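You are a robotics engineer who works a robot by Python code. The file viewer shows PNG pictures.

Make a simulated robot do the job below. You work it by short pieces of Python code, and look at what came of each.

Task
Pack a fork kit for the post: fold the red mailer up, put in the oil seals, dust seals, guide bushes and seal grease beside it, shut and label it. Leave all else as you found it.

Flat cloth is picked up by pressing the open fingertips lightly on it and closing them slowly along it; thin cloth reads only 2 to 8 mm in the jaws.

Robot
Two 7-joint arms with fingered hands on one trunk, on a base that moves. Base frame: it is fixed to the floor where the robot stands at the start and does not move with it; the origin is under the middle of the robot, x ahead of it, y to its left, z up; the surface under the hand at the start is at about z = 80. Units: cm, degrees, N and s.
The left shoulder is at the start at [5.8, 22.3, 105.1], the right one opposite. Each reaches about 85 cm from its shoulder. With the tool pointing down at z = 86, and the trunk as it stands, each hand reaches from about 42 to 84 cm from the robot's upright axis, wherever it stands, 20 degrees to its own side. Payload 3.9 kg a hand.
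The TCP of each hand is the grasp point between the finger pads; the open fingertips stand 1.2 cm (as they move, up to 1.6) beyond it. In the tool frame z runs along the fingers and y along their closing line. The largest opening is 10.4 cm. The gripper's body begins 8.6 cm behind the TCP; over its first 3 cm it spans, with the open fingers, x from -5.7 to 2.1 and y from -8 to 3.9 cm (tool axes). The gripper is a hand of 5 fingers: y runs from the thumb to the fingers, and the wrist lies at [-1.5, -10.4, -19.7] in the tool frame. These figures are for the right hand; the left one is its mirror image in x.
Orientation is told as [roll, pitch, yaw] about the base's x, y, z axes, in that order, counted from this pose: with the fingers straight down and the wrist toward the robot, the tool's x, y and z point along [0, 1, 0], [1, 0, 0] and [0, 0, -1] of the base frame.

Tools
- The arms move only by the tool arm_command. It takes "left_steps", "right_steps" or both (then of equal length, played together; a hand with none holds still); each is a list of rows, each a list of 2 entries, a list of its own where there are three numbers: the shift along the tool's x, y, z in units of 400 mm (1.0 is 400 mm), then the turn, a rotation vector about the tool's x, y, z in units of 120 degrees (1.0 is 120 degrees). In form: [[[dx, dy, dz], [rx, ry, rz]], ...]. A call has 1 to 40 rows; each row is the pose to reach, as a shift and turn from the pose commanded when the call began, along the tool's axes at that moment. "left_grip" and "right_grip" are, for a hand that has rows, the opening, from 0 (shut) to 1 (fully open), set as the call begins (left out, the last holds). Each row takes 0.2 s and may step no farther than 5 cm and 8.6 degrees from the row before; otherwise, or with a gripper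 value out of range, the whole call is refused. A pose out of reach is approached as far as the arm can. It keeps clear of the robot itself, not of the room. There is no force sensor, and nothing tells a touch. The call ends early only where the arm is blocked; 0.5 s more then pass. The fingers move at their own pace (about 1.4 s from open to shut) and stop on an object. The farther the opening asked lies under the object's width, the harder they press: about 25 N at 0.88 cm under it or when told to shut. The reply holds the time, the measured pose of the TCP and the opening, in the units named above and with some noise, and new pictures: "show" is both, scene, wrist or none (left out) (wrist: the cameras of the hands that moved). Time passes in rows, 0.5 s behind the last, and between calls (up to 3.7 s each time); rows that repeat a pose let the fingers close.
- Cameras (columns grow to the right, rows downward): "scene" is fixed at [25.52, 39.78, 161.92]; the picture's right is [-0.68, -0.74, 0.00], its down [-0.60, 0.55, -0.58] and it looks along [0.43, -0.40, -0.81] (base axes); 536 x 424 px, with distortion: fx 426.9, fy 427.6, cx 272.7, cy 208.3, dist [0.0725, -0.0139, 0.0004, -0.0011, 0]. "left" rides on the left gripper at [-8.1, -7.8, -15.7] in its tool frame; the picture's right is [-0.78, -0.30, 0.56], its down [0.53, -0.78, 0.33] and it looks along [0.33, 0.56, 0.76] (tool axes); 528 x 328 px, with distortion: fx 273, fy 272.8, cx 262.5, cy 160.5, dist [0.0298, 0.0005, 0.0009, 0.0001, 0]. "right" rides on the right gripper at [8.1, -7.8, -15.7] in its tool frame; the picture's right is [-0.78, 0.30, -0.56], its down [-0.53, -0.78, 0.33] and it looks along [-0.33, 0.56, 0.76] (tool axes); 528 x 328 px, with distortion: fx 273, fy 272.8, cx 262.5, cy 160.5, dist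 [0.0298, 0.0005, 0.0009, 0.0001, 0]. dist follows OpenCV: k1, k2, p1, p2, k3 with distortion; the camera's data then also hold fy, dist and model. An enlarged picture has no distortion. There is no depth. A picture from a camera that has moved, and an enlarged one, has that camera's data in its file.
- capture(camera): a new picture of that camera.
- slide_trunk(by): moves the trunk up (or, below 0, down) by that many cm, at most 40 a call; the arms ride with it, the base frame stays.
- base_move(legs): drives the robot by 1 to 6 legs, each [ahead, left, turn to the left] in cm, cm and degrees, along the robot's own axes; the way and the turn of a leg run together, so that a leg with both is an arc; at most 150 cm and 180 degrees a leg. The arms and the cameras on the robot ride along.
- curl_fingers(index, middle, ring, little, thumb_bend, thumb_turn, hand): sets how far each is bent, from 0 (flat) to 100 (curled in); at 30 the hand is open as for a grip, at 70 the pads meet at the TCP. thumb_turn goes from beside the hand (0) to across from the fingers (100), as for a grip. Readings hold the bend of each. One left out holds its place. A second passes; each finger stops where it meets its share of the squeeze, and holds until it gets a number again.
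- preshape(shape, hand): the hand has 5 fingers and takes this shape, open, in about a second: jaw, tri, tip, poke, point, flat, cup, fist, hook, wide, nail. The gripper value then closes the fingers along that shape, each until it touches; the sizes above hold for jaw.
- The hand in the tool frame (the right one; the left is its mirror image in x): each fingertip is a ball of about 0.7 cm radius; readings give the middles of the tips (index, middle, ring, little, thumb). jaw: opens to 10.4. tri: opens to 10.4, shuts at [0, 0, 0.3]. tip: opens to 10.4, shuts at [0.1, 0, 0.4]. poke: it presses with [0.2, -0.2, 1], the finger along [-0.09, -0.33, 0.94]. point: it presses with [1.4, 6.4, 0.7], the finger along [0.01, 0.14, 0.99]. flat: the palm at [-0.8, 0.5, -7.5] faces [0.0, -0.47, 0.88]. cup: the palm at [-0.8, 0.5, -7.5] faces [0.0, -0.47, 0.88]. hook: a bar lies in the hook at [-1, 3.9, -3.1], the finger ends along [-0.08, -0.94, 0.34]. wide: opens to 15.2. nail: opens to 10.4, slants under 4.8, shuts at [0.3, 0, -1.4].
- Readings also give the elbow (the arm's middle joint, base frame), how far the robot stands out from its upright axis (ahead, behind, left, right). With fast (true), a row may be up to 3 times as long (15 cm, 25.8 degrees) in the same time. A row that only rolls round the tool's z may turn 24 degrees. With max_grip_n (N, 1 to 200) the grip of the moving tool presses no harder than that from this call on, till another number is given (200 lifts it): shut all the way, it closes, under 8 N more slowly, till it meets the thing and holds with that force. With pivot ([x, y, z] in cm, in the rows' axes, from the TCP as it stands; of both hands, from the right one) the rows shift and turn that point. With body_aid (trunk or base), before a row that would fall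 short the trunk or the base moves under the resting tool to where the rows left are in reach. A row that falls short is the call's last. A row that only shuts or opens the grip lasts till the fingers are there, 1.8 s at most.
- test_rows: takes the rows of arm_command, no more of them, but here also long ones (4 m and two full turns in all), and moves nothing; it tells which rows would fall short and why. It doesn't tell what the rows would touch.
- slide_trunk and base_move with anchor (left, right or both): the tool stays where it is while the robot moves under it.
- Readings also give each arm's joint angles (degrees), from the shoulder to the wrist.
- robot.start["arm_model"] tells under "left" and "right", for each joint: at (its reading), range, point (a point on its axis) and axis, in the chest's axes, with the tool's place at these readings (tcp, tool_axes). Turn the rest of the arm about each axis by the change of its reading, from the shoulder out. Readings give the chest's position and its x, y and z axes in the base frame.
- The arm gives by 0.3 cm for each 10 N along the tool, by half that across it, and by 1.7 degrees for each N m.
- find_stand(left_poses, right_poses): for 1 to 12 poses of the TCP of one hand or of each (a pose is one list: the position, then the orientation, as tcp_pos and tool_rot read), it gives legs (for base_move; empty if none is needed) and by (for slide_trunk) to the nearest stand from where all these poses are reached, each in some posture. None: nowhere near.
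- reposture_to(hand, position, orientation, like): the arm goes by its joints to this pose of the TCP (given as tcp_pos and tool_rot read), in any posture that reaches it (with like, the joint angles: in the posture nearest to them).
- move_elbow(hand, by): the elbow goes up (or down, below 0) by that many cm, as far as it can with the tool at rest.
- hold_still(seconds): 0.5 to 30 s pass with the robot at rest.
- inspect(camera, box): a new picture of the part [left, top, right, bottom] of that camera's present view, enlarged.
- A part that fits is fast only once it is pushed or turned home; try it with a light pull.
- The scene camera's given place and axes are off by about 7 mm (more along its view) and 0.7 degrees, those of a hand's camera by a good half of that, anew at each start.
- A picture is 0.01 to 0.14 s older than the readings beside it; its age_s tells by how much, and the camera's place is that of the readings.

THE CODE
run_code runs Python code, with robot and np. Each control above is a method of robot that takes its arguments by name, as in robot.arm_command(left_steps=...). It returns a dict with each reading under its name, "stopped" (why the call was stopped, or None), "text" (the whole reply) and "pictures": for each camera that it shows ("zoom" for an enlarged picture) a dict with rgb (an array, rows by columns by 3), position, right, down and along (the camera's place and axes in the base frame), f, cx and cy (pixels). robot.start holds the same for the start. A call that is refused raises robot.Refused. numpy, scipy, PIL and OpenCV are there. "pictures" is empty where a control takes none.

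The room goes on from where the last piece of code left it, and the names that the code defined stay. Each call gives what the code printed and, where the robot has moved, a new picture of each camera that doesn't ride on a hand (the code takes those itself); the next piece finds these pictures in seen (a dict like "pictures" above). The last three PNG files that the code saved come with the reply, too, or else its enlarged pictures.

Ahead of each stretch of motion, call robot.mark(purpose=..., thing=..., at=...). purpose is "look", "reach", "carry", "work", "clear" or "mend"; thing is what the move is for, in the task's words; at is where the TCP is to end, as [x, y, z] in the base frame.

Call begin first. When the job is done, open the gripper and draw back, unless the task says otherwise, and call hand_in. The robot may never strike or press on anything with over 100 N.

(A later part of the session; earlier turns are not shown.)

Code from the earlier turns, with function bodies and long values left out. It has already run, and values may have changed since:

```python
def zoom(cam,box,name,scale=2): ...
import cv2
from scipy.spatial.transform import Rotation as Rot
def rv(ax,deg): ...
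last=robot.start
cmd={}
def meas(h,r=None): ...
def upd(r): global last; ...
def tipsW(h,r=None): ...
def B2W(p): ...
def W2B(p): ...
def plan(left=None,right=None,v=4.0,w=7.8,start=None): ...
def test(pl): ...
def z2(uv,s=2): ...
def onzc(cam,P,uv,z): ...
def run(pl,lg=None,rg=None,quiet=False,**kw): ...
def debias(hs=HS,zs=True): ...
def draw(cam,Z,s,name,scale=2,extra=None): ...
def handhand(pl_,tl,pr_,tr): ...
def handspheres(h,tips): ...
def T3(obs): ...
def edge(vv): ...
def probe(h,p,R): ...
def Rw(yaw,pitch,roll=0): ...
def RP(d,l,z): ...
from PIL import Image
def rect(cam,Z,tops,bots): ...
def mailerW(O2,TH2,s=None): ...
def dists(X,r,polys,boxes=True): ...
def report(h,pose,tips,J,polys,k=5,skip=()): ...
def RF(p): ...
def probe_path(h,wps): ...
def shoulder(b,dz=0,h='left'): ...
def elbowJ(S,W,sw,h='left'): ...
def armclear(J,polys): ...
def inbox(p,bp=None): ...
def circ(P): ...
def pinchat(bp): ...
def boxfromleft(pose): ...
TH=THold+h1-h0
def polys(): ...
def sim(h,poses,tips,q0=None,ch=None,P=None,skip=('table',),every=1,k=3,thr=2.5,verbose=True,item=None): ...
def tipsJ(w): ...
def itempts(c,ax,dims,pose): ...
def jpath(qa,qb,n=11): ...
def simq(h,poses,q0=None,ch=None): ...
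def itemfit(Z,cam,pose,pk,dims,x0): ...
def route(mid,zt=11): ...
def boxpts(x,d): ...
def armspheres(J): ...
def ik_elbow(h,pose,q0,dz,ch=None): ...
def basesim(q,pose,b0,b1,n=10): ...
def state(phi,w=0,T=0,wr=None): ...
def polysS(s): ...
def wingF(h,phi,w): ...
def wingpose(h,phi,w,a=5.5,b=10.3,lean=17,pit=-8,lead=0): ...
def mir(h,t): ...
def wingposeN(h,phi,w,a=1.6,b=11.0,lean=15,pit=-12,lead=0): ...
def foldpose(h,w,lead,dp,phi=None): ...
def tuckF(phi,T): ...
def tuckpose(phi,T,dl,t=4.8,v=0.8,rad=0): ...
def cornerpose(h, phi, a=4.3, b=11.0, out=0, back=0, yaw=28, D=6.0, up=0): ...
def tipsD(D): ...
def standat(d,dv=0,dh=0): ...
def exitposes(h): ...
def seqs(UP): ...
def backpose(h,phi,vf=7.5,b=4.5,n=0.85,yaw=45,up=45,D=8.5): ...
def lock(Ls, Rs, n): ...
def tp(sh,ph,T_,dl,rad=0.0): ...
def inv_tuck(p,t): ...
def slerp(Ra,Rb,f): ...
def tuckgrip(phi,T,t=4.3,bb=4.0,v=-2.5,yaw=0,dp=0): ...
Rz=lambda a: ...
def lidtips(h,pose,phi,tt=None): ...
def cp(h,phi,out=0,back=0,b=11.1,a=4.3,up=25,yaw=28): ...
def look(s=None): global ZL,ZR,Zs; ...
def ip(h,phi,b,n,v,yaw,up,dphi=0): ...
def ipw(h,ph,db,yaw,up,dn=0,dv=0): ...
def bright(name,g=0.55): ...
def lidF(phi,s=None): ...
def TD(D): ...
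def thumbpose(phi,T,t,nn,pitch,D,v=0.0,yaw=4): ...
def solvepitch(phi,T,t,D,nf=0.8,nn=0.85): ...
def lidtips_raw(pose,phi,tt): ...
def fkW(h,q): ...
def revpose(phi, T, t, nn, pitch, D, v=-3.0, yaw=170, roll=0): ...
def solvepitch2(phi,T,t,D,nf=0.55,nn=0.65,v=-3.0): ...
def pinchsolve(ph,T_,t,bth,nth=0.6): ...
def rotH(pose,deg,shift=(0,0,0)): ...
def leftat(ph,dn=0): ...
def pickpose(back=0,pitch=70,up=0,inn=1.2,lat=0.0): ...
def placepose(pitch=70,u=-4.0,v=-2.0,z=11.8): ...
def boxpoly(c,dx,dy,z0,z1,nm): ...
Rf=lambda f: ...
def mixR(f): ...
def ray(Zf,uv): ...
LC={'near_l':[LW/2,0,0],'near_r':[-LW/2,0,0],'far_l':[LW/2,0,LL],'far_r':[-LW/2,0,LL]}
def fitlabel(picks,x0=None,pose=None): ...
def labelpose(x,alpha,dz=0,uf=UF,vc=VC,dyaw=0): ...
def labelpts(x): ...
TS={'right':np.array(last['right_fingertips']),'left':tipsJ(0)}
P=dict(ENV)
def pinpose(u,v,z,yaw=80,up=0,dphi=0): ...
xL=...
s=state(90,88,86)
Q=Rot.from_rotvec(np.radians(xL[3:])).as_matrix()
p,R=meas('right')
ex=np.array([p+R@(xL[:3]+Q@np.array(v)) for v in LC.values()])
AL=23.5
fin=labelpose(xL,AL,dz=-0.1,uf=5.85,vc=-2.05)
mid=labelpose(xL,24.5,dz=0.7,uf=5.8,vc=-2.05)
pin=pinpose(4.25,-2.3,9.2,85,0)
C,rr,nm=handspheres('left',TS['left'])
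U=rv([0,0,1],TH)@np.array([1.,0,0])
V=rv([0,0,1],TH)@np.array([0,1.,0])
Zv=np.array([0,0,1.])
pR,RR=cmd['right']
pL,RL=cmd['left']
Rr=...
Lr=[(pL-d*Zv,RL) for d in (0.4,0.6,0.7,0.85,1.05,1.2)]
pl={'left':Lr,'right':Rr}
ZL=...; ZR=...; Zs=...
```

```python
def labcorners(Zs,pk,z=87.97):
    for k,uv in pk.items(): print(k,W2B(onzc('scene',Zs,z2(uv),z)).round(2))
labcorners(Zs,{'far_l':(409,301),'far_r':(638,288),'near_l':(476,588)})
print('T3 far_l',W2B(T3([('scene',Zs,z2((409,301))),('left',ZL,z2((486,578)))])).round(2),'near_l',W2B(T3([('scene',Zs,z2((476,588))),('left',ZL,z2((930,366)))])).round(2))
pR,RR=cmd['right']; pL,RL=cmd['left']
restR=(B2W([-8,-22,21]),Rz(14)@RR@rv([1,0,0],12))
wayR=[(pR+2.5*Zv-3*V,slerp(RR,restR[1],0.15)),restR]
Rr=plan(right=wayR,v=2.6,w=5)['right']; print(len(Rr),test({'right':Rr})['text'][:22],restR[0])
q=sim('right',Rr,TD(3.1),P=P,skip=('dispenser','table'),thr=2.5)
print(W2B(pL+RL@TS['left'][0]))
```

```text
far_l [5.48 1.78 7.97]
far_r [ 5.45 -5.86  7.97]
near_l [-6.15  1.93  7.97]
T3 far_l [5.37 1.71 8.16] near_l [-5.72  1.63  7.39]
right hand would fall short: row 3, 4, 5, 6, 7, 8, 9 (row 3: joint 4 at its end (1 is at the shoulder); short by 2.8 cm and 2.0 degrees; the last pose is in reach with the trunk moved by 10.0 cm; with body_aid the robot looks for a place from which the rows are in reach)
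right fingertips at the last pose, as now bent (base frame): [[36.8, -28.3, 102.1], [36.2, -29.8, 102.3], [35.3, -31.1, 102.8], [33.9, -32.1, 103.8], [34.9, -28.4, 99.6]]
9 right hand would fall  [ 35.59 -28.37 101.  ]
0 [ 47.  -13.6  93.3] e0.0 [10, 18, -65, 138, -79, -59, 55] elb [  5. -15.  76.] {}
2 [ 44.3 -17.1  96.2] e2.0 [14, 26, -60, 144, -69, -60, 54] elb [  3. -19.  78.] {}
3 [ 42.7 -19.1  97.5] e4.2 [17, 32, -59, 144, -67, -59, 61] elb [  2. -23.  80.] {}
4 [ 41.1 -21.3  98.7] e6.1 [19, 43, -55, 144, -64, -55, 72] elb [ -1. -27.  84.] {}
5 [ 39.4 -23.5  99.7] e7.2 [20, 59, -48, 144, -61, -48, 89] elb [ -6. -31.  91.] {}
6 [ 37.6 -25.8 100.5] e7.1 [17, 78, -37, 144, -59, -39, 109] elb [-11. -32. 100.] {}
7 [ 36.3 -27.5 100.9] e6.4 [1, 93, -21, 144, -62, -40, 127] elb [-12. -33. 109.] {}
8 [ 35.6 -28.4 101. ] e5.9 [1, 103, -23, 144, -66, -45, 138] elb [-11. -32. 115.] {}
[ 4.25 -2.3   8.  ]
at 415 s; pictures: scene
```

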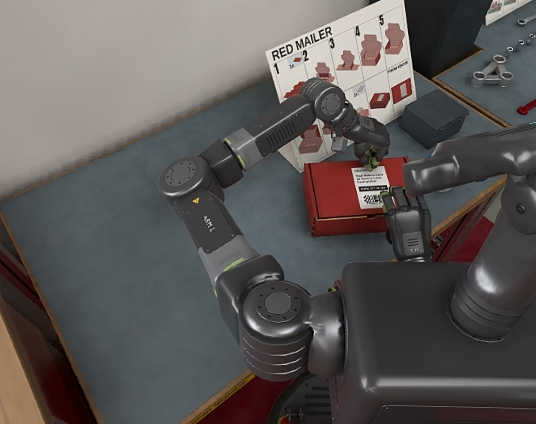

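```python
restR=(np.array([47.5,-37,99.0]),Rw(-16,68,0))
wayR=[(np.array([47.6,-16.5,95.0]),slerp(RR,restR[1],0.12)),(np.array([48.2,-25,97.5]),slerp(RR,restR[1],0.5)),restR]
Rr=plan(right=wayR,v=3.0,w=5)['right']; print(len(Rr),test({'right':Rr})['text'][:22])
q=sim('right',Rr,TD(3.1),P=P,skip=('dispenser','table'),thr=2.5)
Lr=[pinpose(u,-2.2,z,85,0) for u,z in ((4.25,8.5),(4.1,9.1),(3.2,9.5),(1.9,9.6),(0.5,9.5),(-0.4,9.1),(-0.6,8.6),(-0.6,8.15),(-0.6,7.85),(-0.6,7.75))]
while len(Rr)<len(Lr): Rr.append(Rr[-1])
while len(Lr)<len(Rr): Lr.append(Lr[-1])
pl={'left':Lr,'right':Rr}
print([handhand(a,TS['left'],b,TD(3.1))[2] for a,b in zip(Lr,Rr)])
if test(pl)['text'].startswith('every row'):
    robot.mark(purpose='work',thing='address label: press it on',at=[float(x) for x in Lr[-1][0]])
    r=run(pl)
    Zs=zoom('scene',[295,125,445,245],'zs.png'); ZL=zoom('left',[160,20,480,328],'zl.png')
    print([W2B(t_).round(2).tolist() for t_ in tipsW('left')])
```

```text
every row is in reach
right fingertips at the last pose, as now bent (base frame): [[48.5, -36.8, 100.4], [48.0, -38.4, 100.4], [47.3, -39.9, 100.6], [45.8, -41.0, 101.3], [47.1, -37.0, 97.5]]
9 every row is in reach

0 [ 47.6 -14.   93.4] e0.0 [11, 18, -64, 137, -78, -59, 56] elb [  5. -15.  76.] {}
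4 [ 48.2 -26.5  97.8] e0.0 [24, 42, -42, 140, -41, -45, 68] elb [  1. -28.  84.] {}
8 [ 47.5 -37.   99. ] e0.0 [24, 55, -25, 125, -31, -17, 86] elb [ -4. -31.  90.] {}
[8.4, 7.1, 5.2, 4.6, 6.4, 9.4, 12.7, 15.1, 16.3, 16.3]
every row is in reach
left fingertips at the last pose, as now bent (base frame): [[53.7, -17.2, 87.8], [55.0, -18.3, 87.9], [56.3, -19.2, 88.2], [57.6, -20.2, 89.4], [54.5, -17.5, 88.0]]
right fingertips at the last pose, as now bent (base frame): [[48.5, -36.8, 100.4], [48.0, -38.4, 100.4], [47.3, -39.9, 100.6], [45.8, -41.0, 101.3], [47.1, -37.0, 97.5]]
left [ 54.33 -17.38  88.91] [   0.1   -5.7 -127.5] err [-0.06 -0.12  0.78] open 0.03 q [ 82.  35. -71. 104.  94. -62. -21.]
right [ 47.46 -37.02  99.1 ] [ -0.1 -68.  -15.9] err [-0.04 -0.02  0.1 ] open 1.43 q [ 23.  55. -24. 126. -32. -17.  86.]
[[-0.52, -2.28, 8.52], [1.23, -2.32, 8.63], [2.74, -2.23, 8.92], [4.32, -2.3, 10.23], [0.23, -1.99, 8.76]]
at 418 s; pictures: scene, zs.png, zl.png
```

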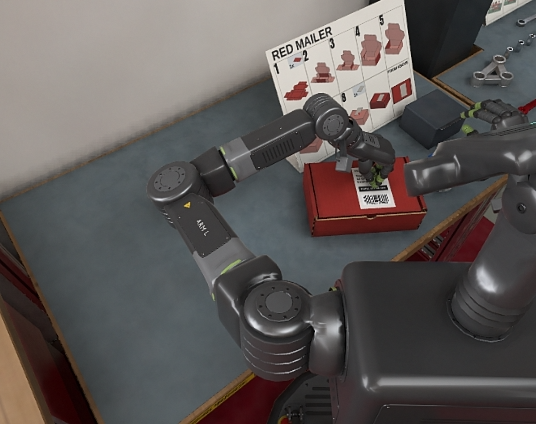

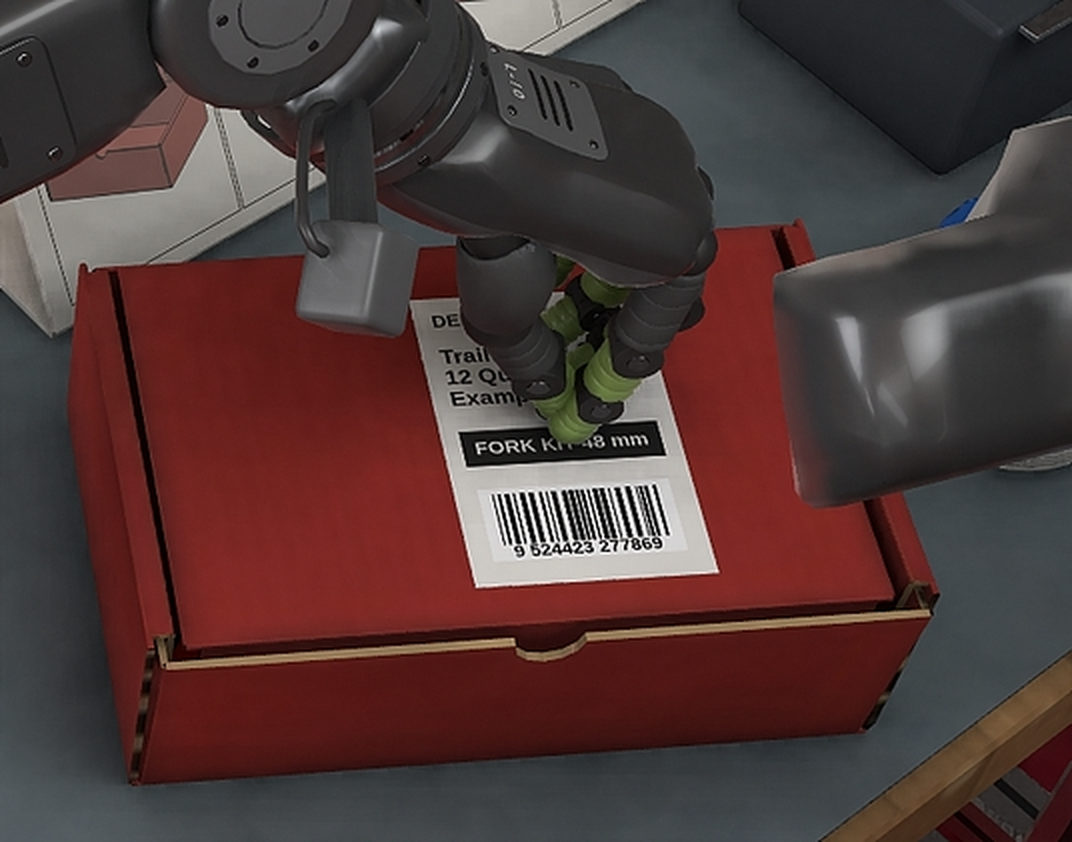

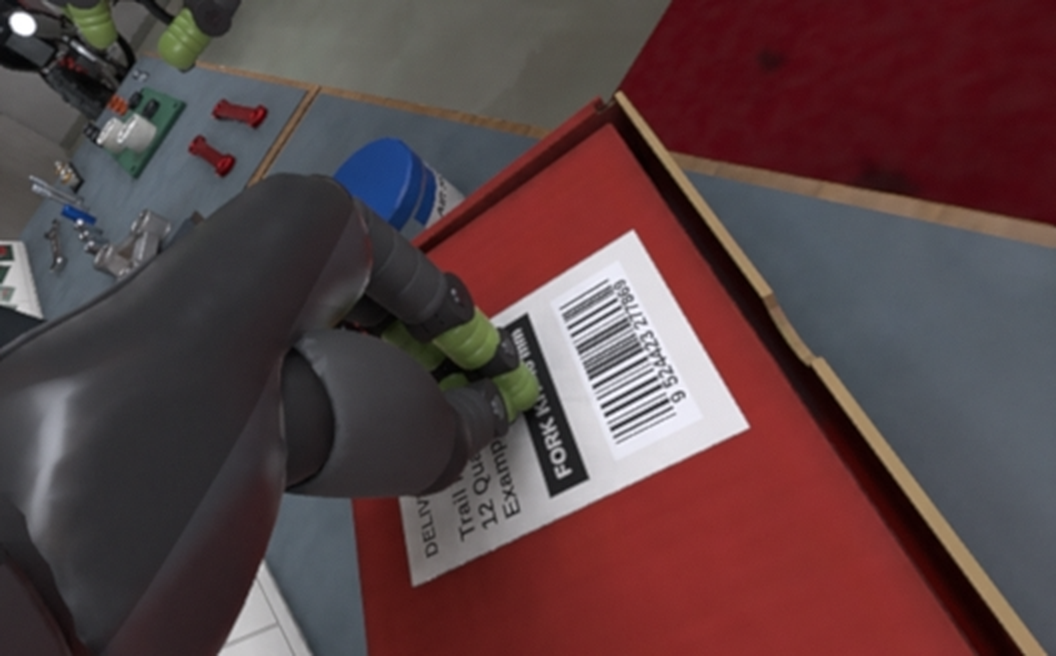

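```python
Zs0=Zs; ZL0=ZL
Lr=[pinpose(u,-2.2,z,85,0) for u,z in ((-0.6,8.08),(-0.9,8.12),(-1.35,8.11),(-1.8,8.10))]
robot.mark(purpose='work',thing='address label: smooth it on',at=[float(x) for x in Lr[-1][0]])
r=run({'left':Lr})
Zs=zoom('scene',[295,125,445,245],'zs.png'); ZL=zoom('left',[160,20,480,328],'zl.png')
print([W2B(t_).round(2).tolist() for t_ in tipsW('left')])
```

```text
left [ 53.31 -16.76  88.98] [   0.2   -5.4 -127.6] err [-0.13 -0.24  0.5 ] open 0.03 q [ 82.  36. -71. 107.  93. -62. -19.]
[[-1.7, -2.41, 8.59], [0.05, -2.46, 8.7], [1.56, -2.37, 9.0], [3.13, -2.45, 10.31], [-0.95, -2.13, 8.83]]
at 419 s; pictures: scene, zs.png, zl.png
```

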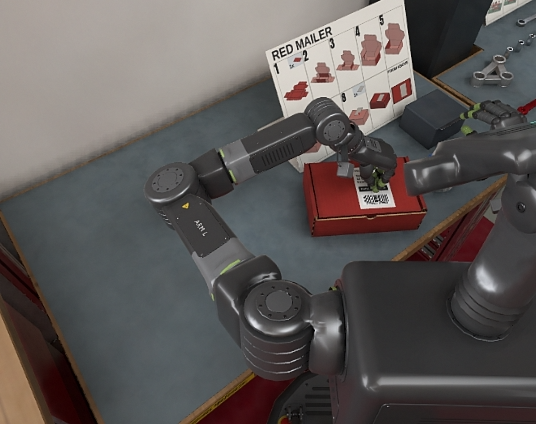

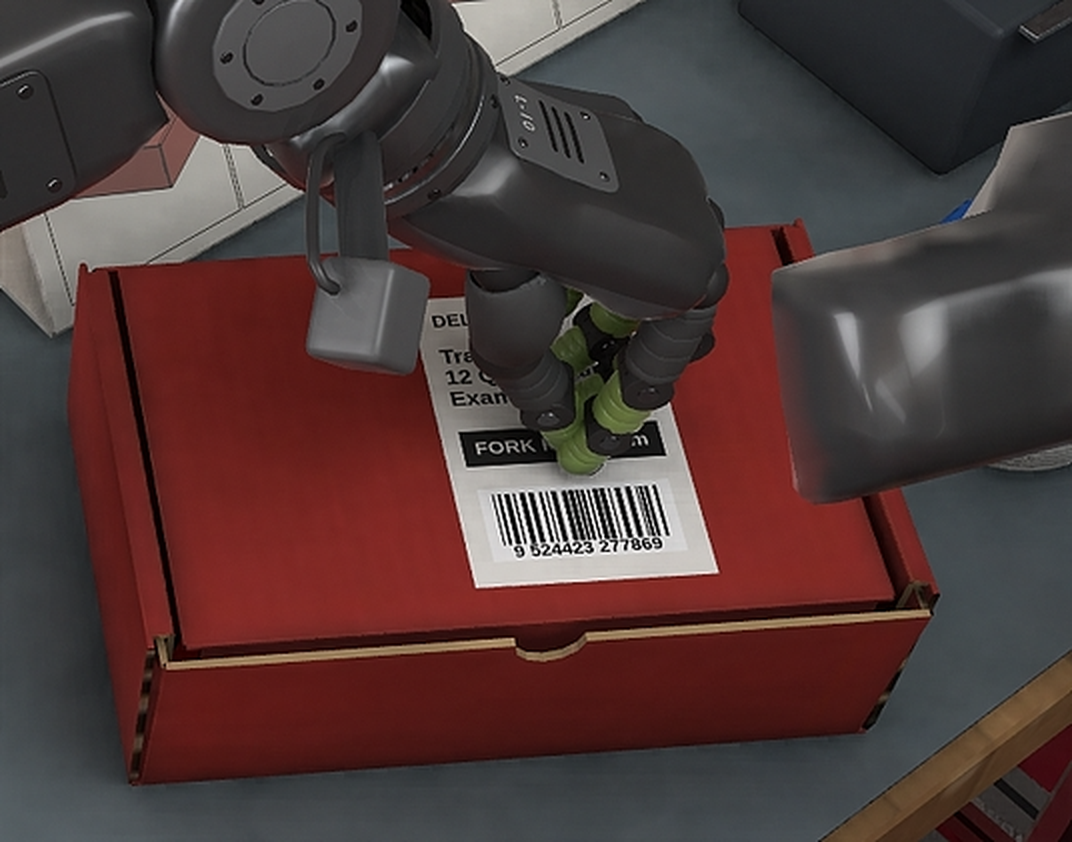

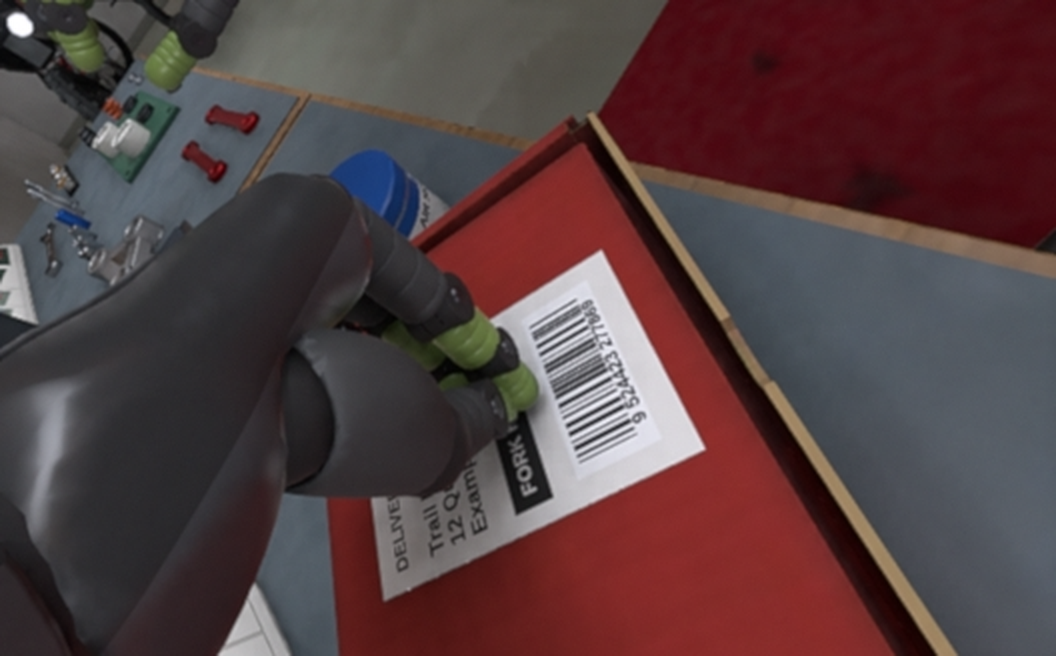

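```python
Lr=[pinpose(u,-2.1,z,85,0) for u,z in ((-2.3,8.08),(-3.1,8.05),(-3.9,8.02),(-4.5,7.98),(-4.7,7.8),(-4.7,7.68))]
robot.mark(purpose='work',thing='address label: smooth it on',at=[float(x) for x in Lr[-1][0]])
r=run({'left':Lr})
Zs=zoom('scene',[295,125,445,245],'zs.png'); ZL=zoom('left',[160,20,480,328],'zl.png')
print([W2B(t_).round(2).tolist() for t_ in tipsW('left')])
pL,RL=cmd['left']
restL=(B2W([-3,22,22]),slerp(RL,cornerpose('left',90,yaw=55,up=10)[1],0.8))
wayL=[(pL+2.5*Zv+0.2*V,RL),(B2W([-3.8,5,18]),slerp(RL,restL[1],0.3)),restL]
plZ=plan(left=wayL,v=2.8,w=5); print(len(plZ['left']),test(plZ)['text'][:22])
q=sim('left',plZ['left'],lambda i:tipsJ(min(10.4,1.5*(i+1))),P=P,skip=('dispenser',),thr=2.5)
```

```text
left [ 51.35 -14.75  88.79] [   0.4   -5.7 -127.4] err [ 0.14 -0.08  0.73] open 0.03 q [ 81.  38. -71. 114.  90. -61. -14.]
[[-4.46, -1.93, 8.37], [-2.73, -2.06, 8.52], [-1.22, -1.97, 8.82], [0.35, -2.04, 10.13], [-3.73, -1.74, 8.65]]
every row is in reach
left fingertips at the last pose, as now bent (base frame): [[65.8, 3.4, 101.7], [67.1, 2.3, 102.1], [68.5, 1.7, 102.5], [70.0, 1.2, 103.8], [66.6, 3.1, 102.0]]
11 every row is in reach

0 [ 51.3 -14.6  89.5] e0.0 [82, 37, -70, 113, 92, -63, -14] elb [ 71.  22. 101.] {'m_L:thumb3': 0.1, 'm_T:index3': 1.9}
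1 [ 51.6 -14.2  92. ] e0.0 [84, 39, -68, 114, 95, -64, -13] elb [ 71.  22. 102.] {'m_L:thumb3': 2.3}
4 [56.1 -8.8 98.5] e0.0 [83, 53, -57, 118, 108, -64, -23] elb [ 71.  30. 104.] {}
8 [ 64.    0.5 101.8] e0.0 [70, 76, -44, 114, 135, -62, -53] elb [ 67.  43. 105.] {}
10 [ 66.5   3.4 102. ] e0.0 [66, 82, -43, 111, 144, -63, -64] elb [ 65.  46. 106.] {}
at 421 s; pictures: scene, zs.png, zl.png
```

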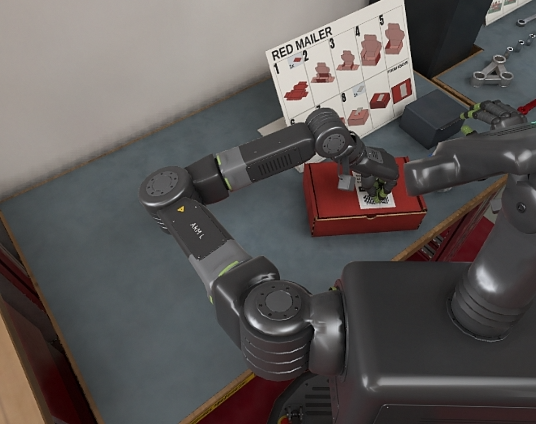

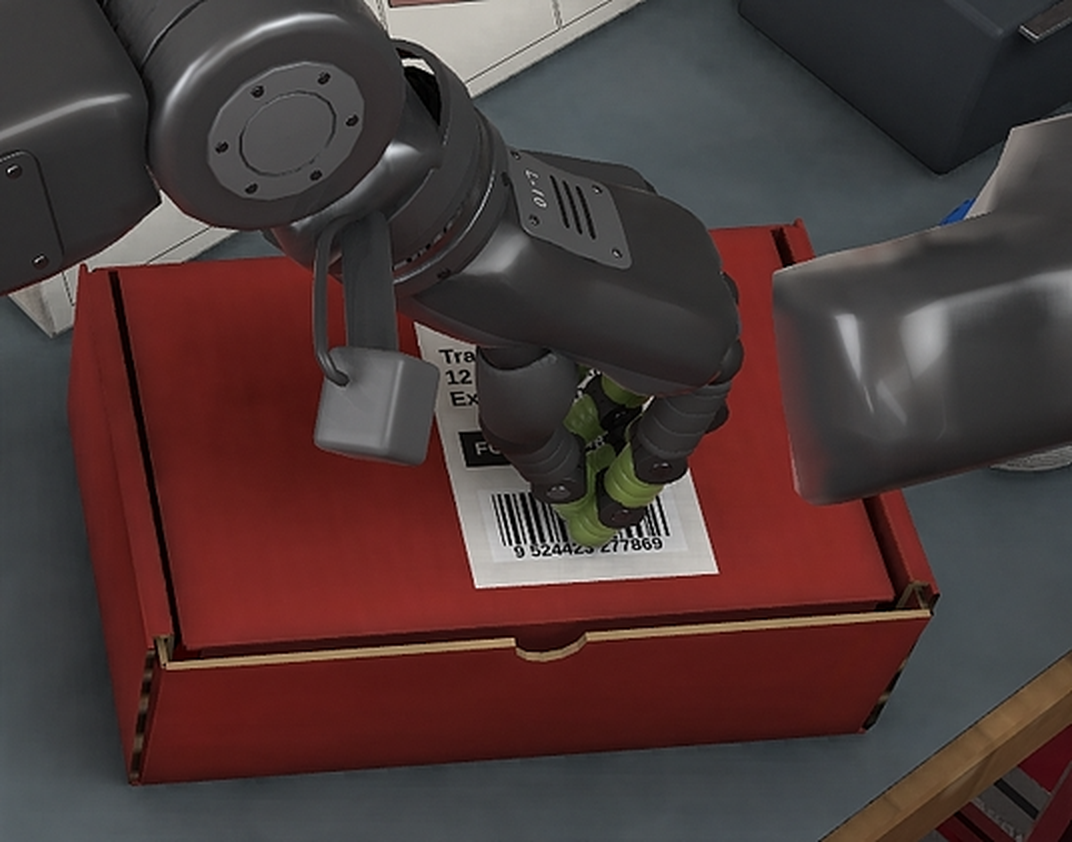

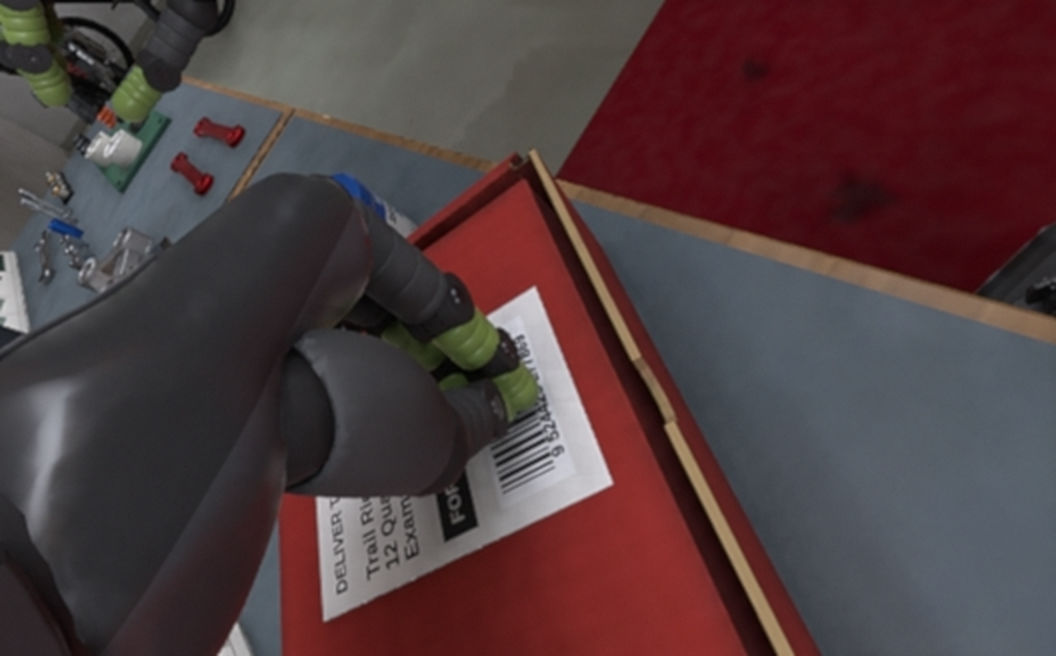

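```python
up=(pL+3.0*Zv+0.5*V,RL)
restL=(B2W([-3,19,21]),slerp(RL,cornerpose('left',90,yaw=55,up=5)[1],0.6))
robot.mark(purpose='clear',thing='red mailer, packed and labelled',at=[float(x) for x in restL[0]])
r=run(plan(left=[up],v=1.2),quiet=True)
pR,RR=cmd['right']
plZ=plan(left=[(B2W([-3.6,6,17.5]),slerp(RL,restL[1],0.4)),restL],right=[(pR+np.array([-1.5,-2.0,1.5]),RR)],v=2.8,w=5)
q=sim('left',plZ['left'],lambda i:tipsJ(min(10.4,1.5*(i+1))),P=P,skip=('dispenser',),thr=2.5)
if test(plZ)['text'].startswith('every row'):
    r=run(plZ,lg=1.0,rg=1.0)
Zs=zoom('scene',[285,135,445,255],'zs.png'); ZL=zoom('left',[0,0,528,328],'zl.png'); ZR=zoom('right',[0,0,528,328],'zr.png')
```

```text
0 [ 52.1 -13.6  92.2] e0.0 [85, 40, -69, 114, 96, -64, -15] elb [ 71.  23. 103.] {}
4 [58.4 -6.3 99. ] e0.0 [82, 58, -56, 116, 115, -65, -30] elb [ 70.  33. 104.] {}
8 [ 64.6   1.  101. ] e0.0 [73, 73, -47, 111, 134, -68, -51] elb [ 67.  42. 105.] {}
every row is in reach
left fingertips at the last pose, as now bent (base frame): [[63.9, 1.0, 100.7], [65.2, -0.1, 100.9], [66.6, -0.8, 101.2], [68.1, -1.5, 102.5], [64.7, 0.8, 101.0]]
right fingertips at the last pose, as now bent (base frame): [[47.0, -38.8, 101.9], [46.5, -40.4, 101.9], [45.7, -41.9, 102.1], [44.3, -43.0, 102.8], [45.6, -39.0, 99.0]]
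left [ 64.78   1.08 101.02] [   2.9  -23.  -127.2] err [0.14 0.09 0.02] open 9.75 q [ 72.  74. -46. 111. 134. -68. -51.]
right [ 45.88 -39.11 100.74] [ -0.2 -68.  -15.9] err [-0.12 -0.11  0.24] open 9.81 q [ 22.  59. -20. 125. -31. -14.  91.]
at 428 s; pictures: scene, zs.png, zl.png, zr.png
```

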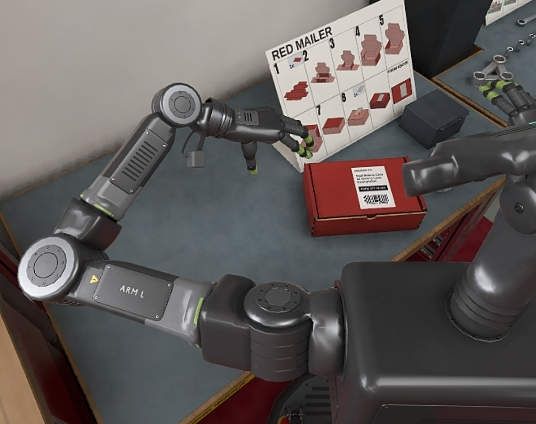

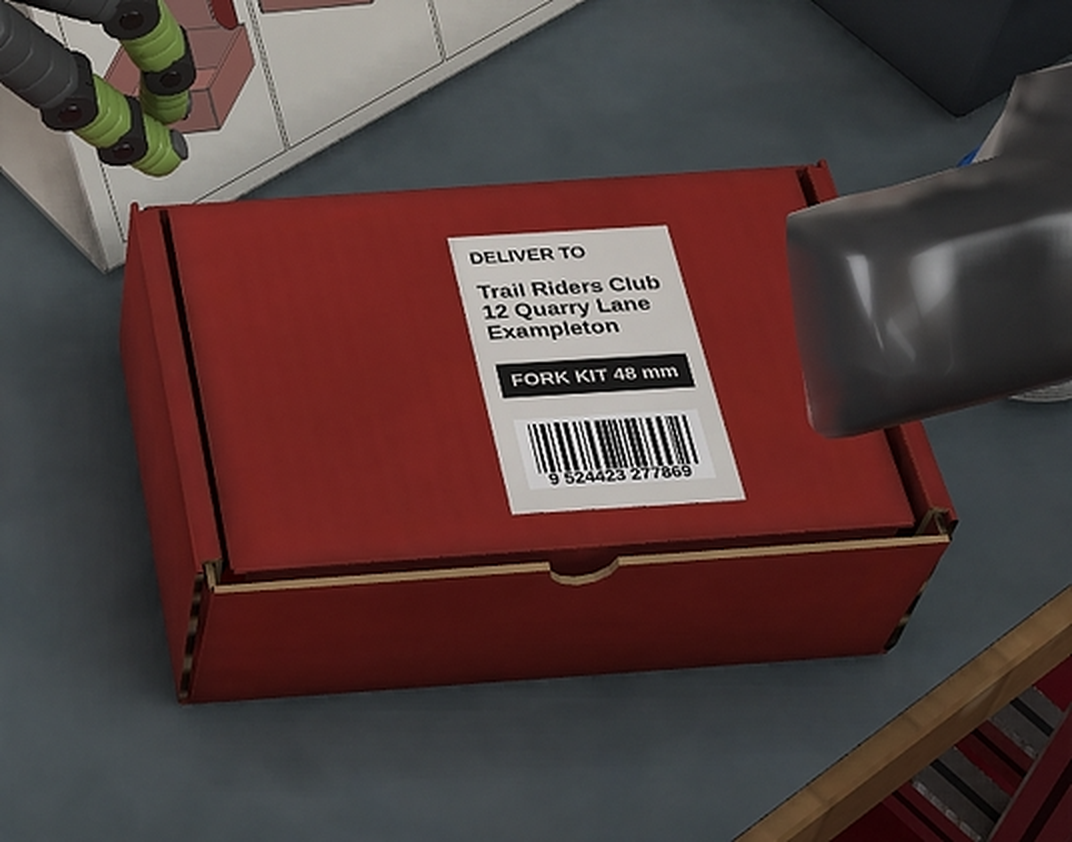

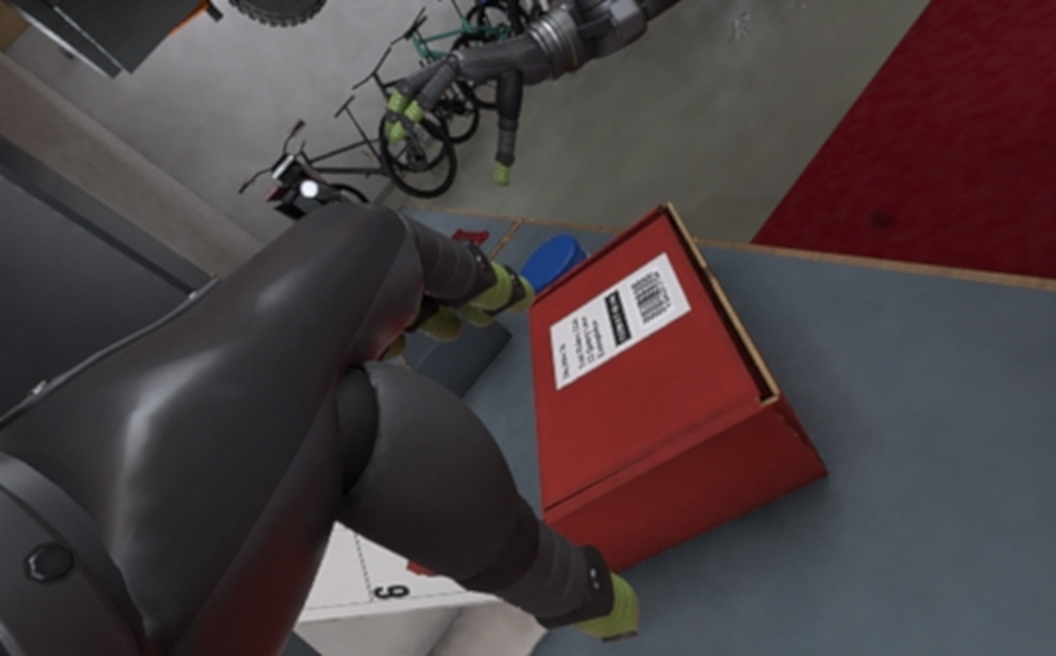

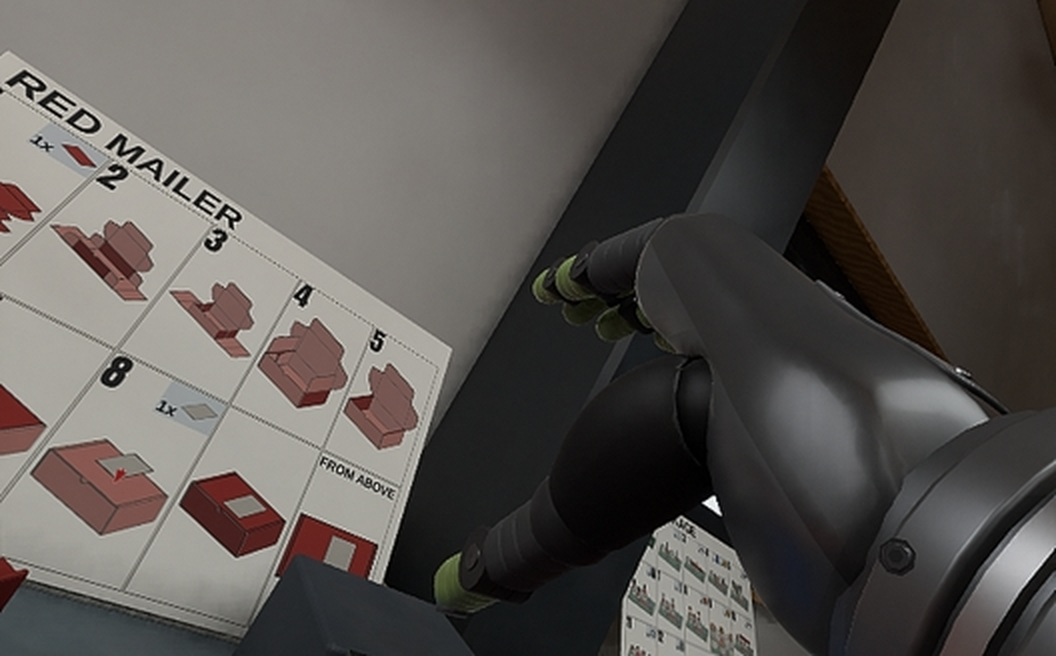

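```python
A0=np.asarray(Zs['rgb']).astype(float)
r=upd(robot.hold_still(seconds=3))
Zs=zoom('scene',[285,135,445,255],'zs.png'); A1=np.asarray(Zs['rgb']).astype(float)
g=lambda A:cv2.cvtColor(A.astype('uint8'),cv2.COLOR_RGB2GRAY).astype(np.float32)
print('lid shift px',cv2.phaseCorrelate(g(A0)[180:310,100:400],g(A1)[180:310,100:400]))
labcorners(Zs,{'far_l':(447,238),'far_r':(667,226),'near_l':(512,514),'near_r':(746,499),'lid_fl':(231,571),'lid_fr':(914,525),'lid_bl':(168,209),'lid_br':(796,167)},z=87.85)
a=np.asarray(robot.start['pictures']['scene']['rgb']).astype('uint8'); b=np.asarray(robot.capture(camera='scene')['pictures']['scene']['rgb']).astype('uint8')
Image.fromarray(np.concatenate([a,b],1)).resize((1608,636),Image.LANCZOS).save('cmp.png')
```

```text
lid shift px ((0.0018825583933050893, 0.49691996282645334), 0.9973335063369185)
far_l [5.6  1.75 7.85]
far_r [ 5.55 -5.88  7.85]
near_l [-6.06  1.89  7.85]
near_r [-6.07 -5.7   7.85]
lid_fl [-7.53 11.13  7.85]
lid_fr [ -7.5  -10.77   7.85]
lid_bl [ 7.67 11.1   7.85]
lid_br [  7.89 -11.01   7.85]
at 434 s; pictures: scene, zs.png, cmp.png
```

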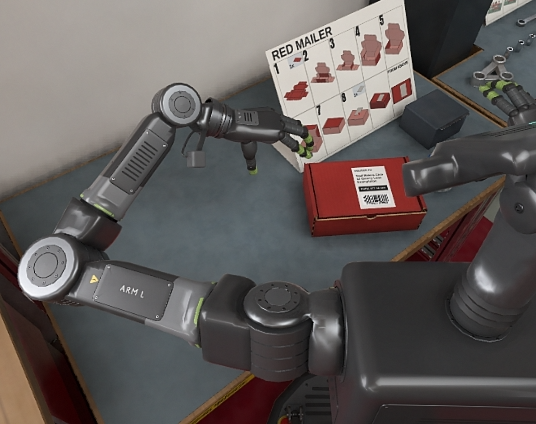

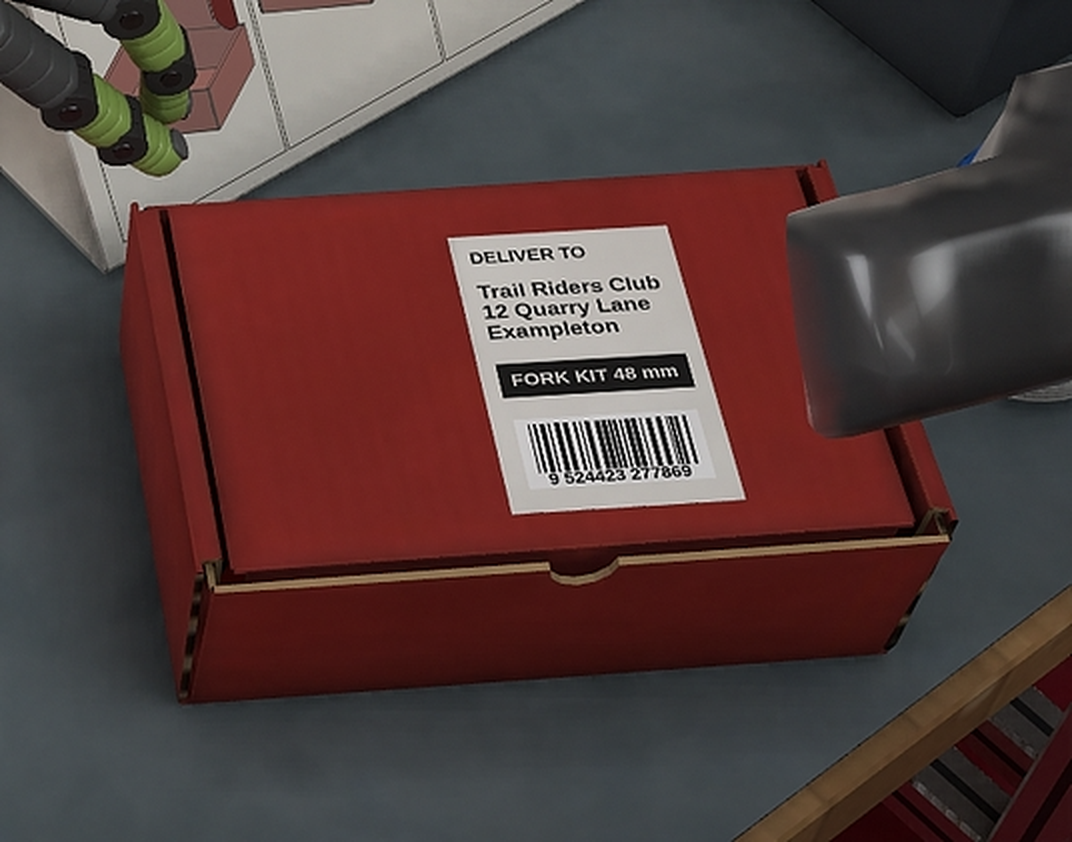

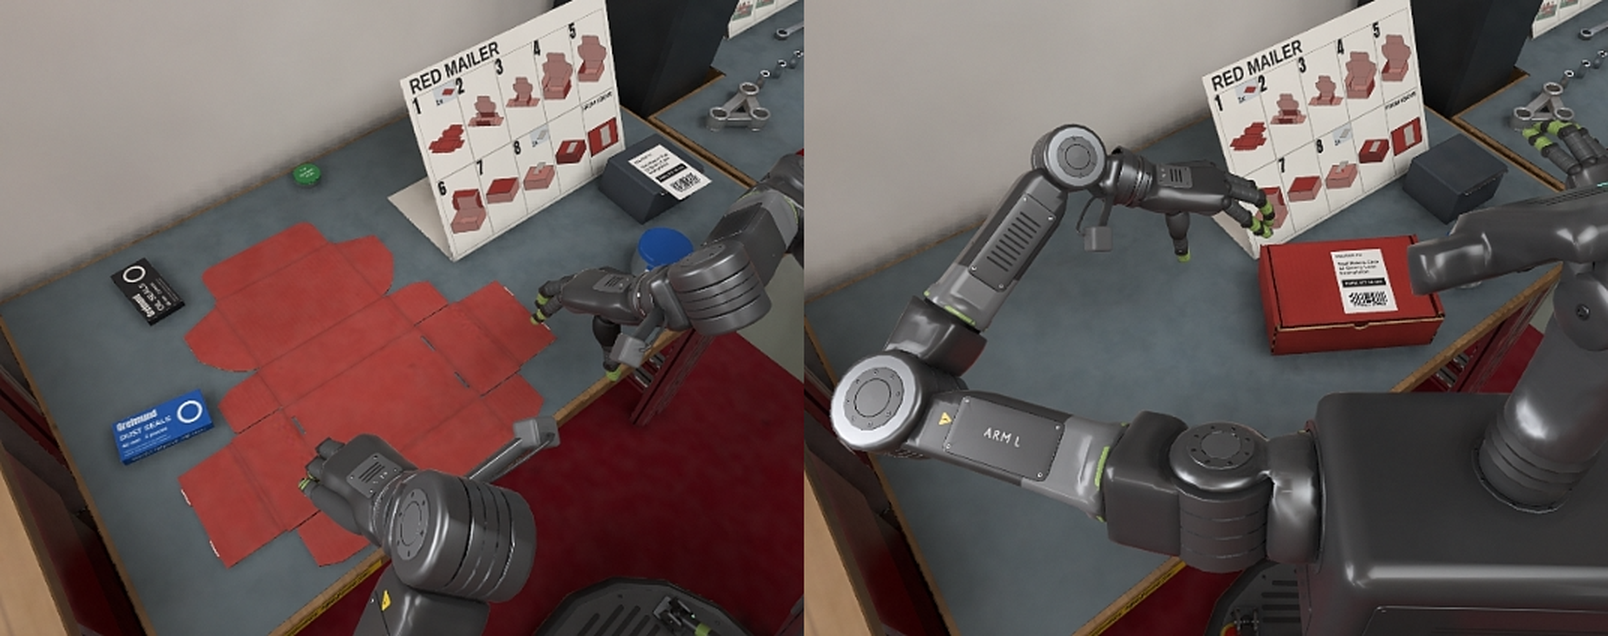

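Request:
hand_in()

```text
Handed in.
```

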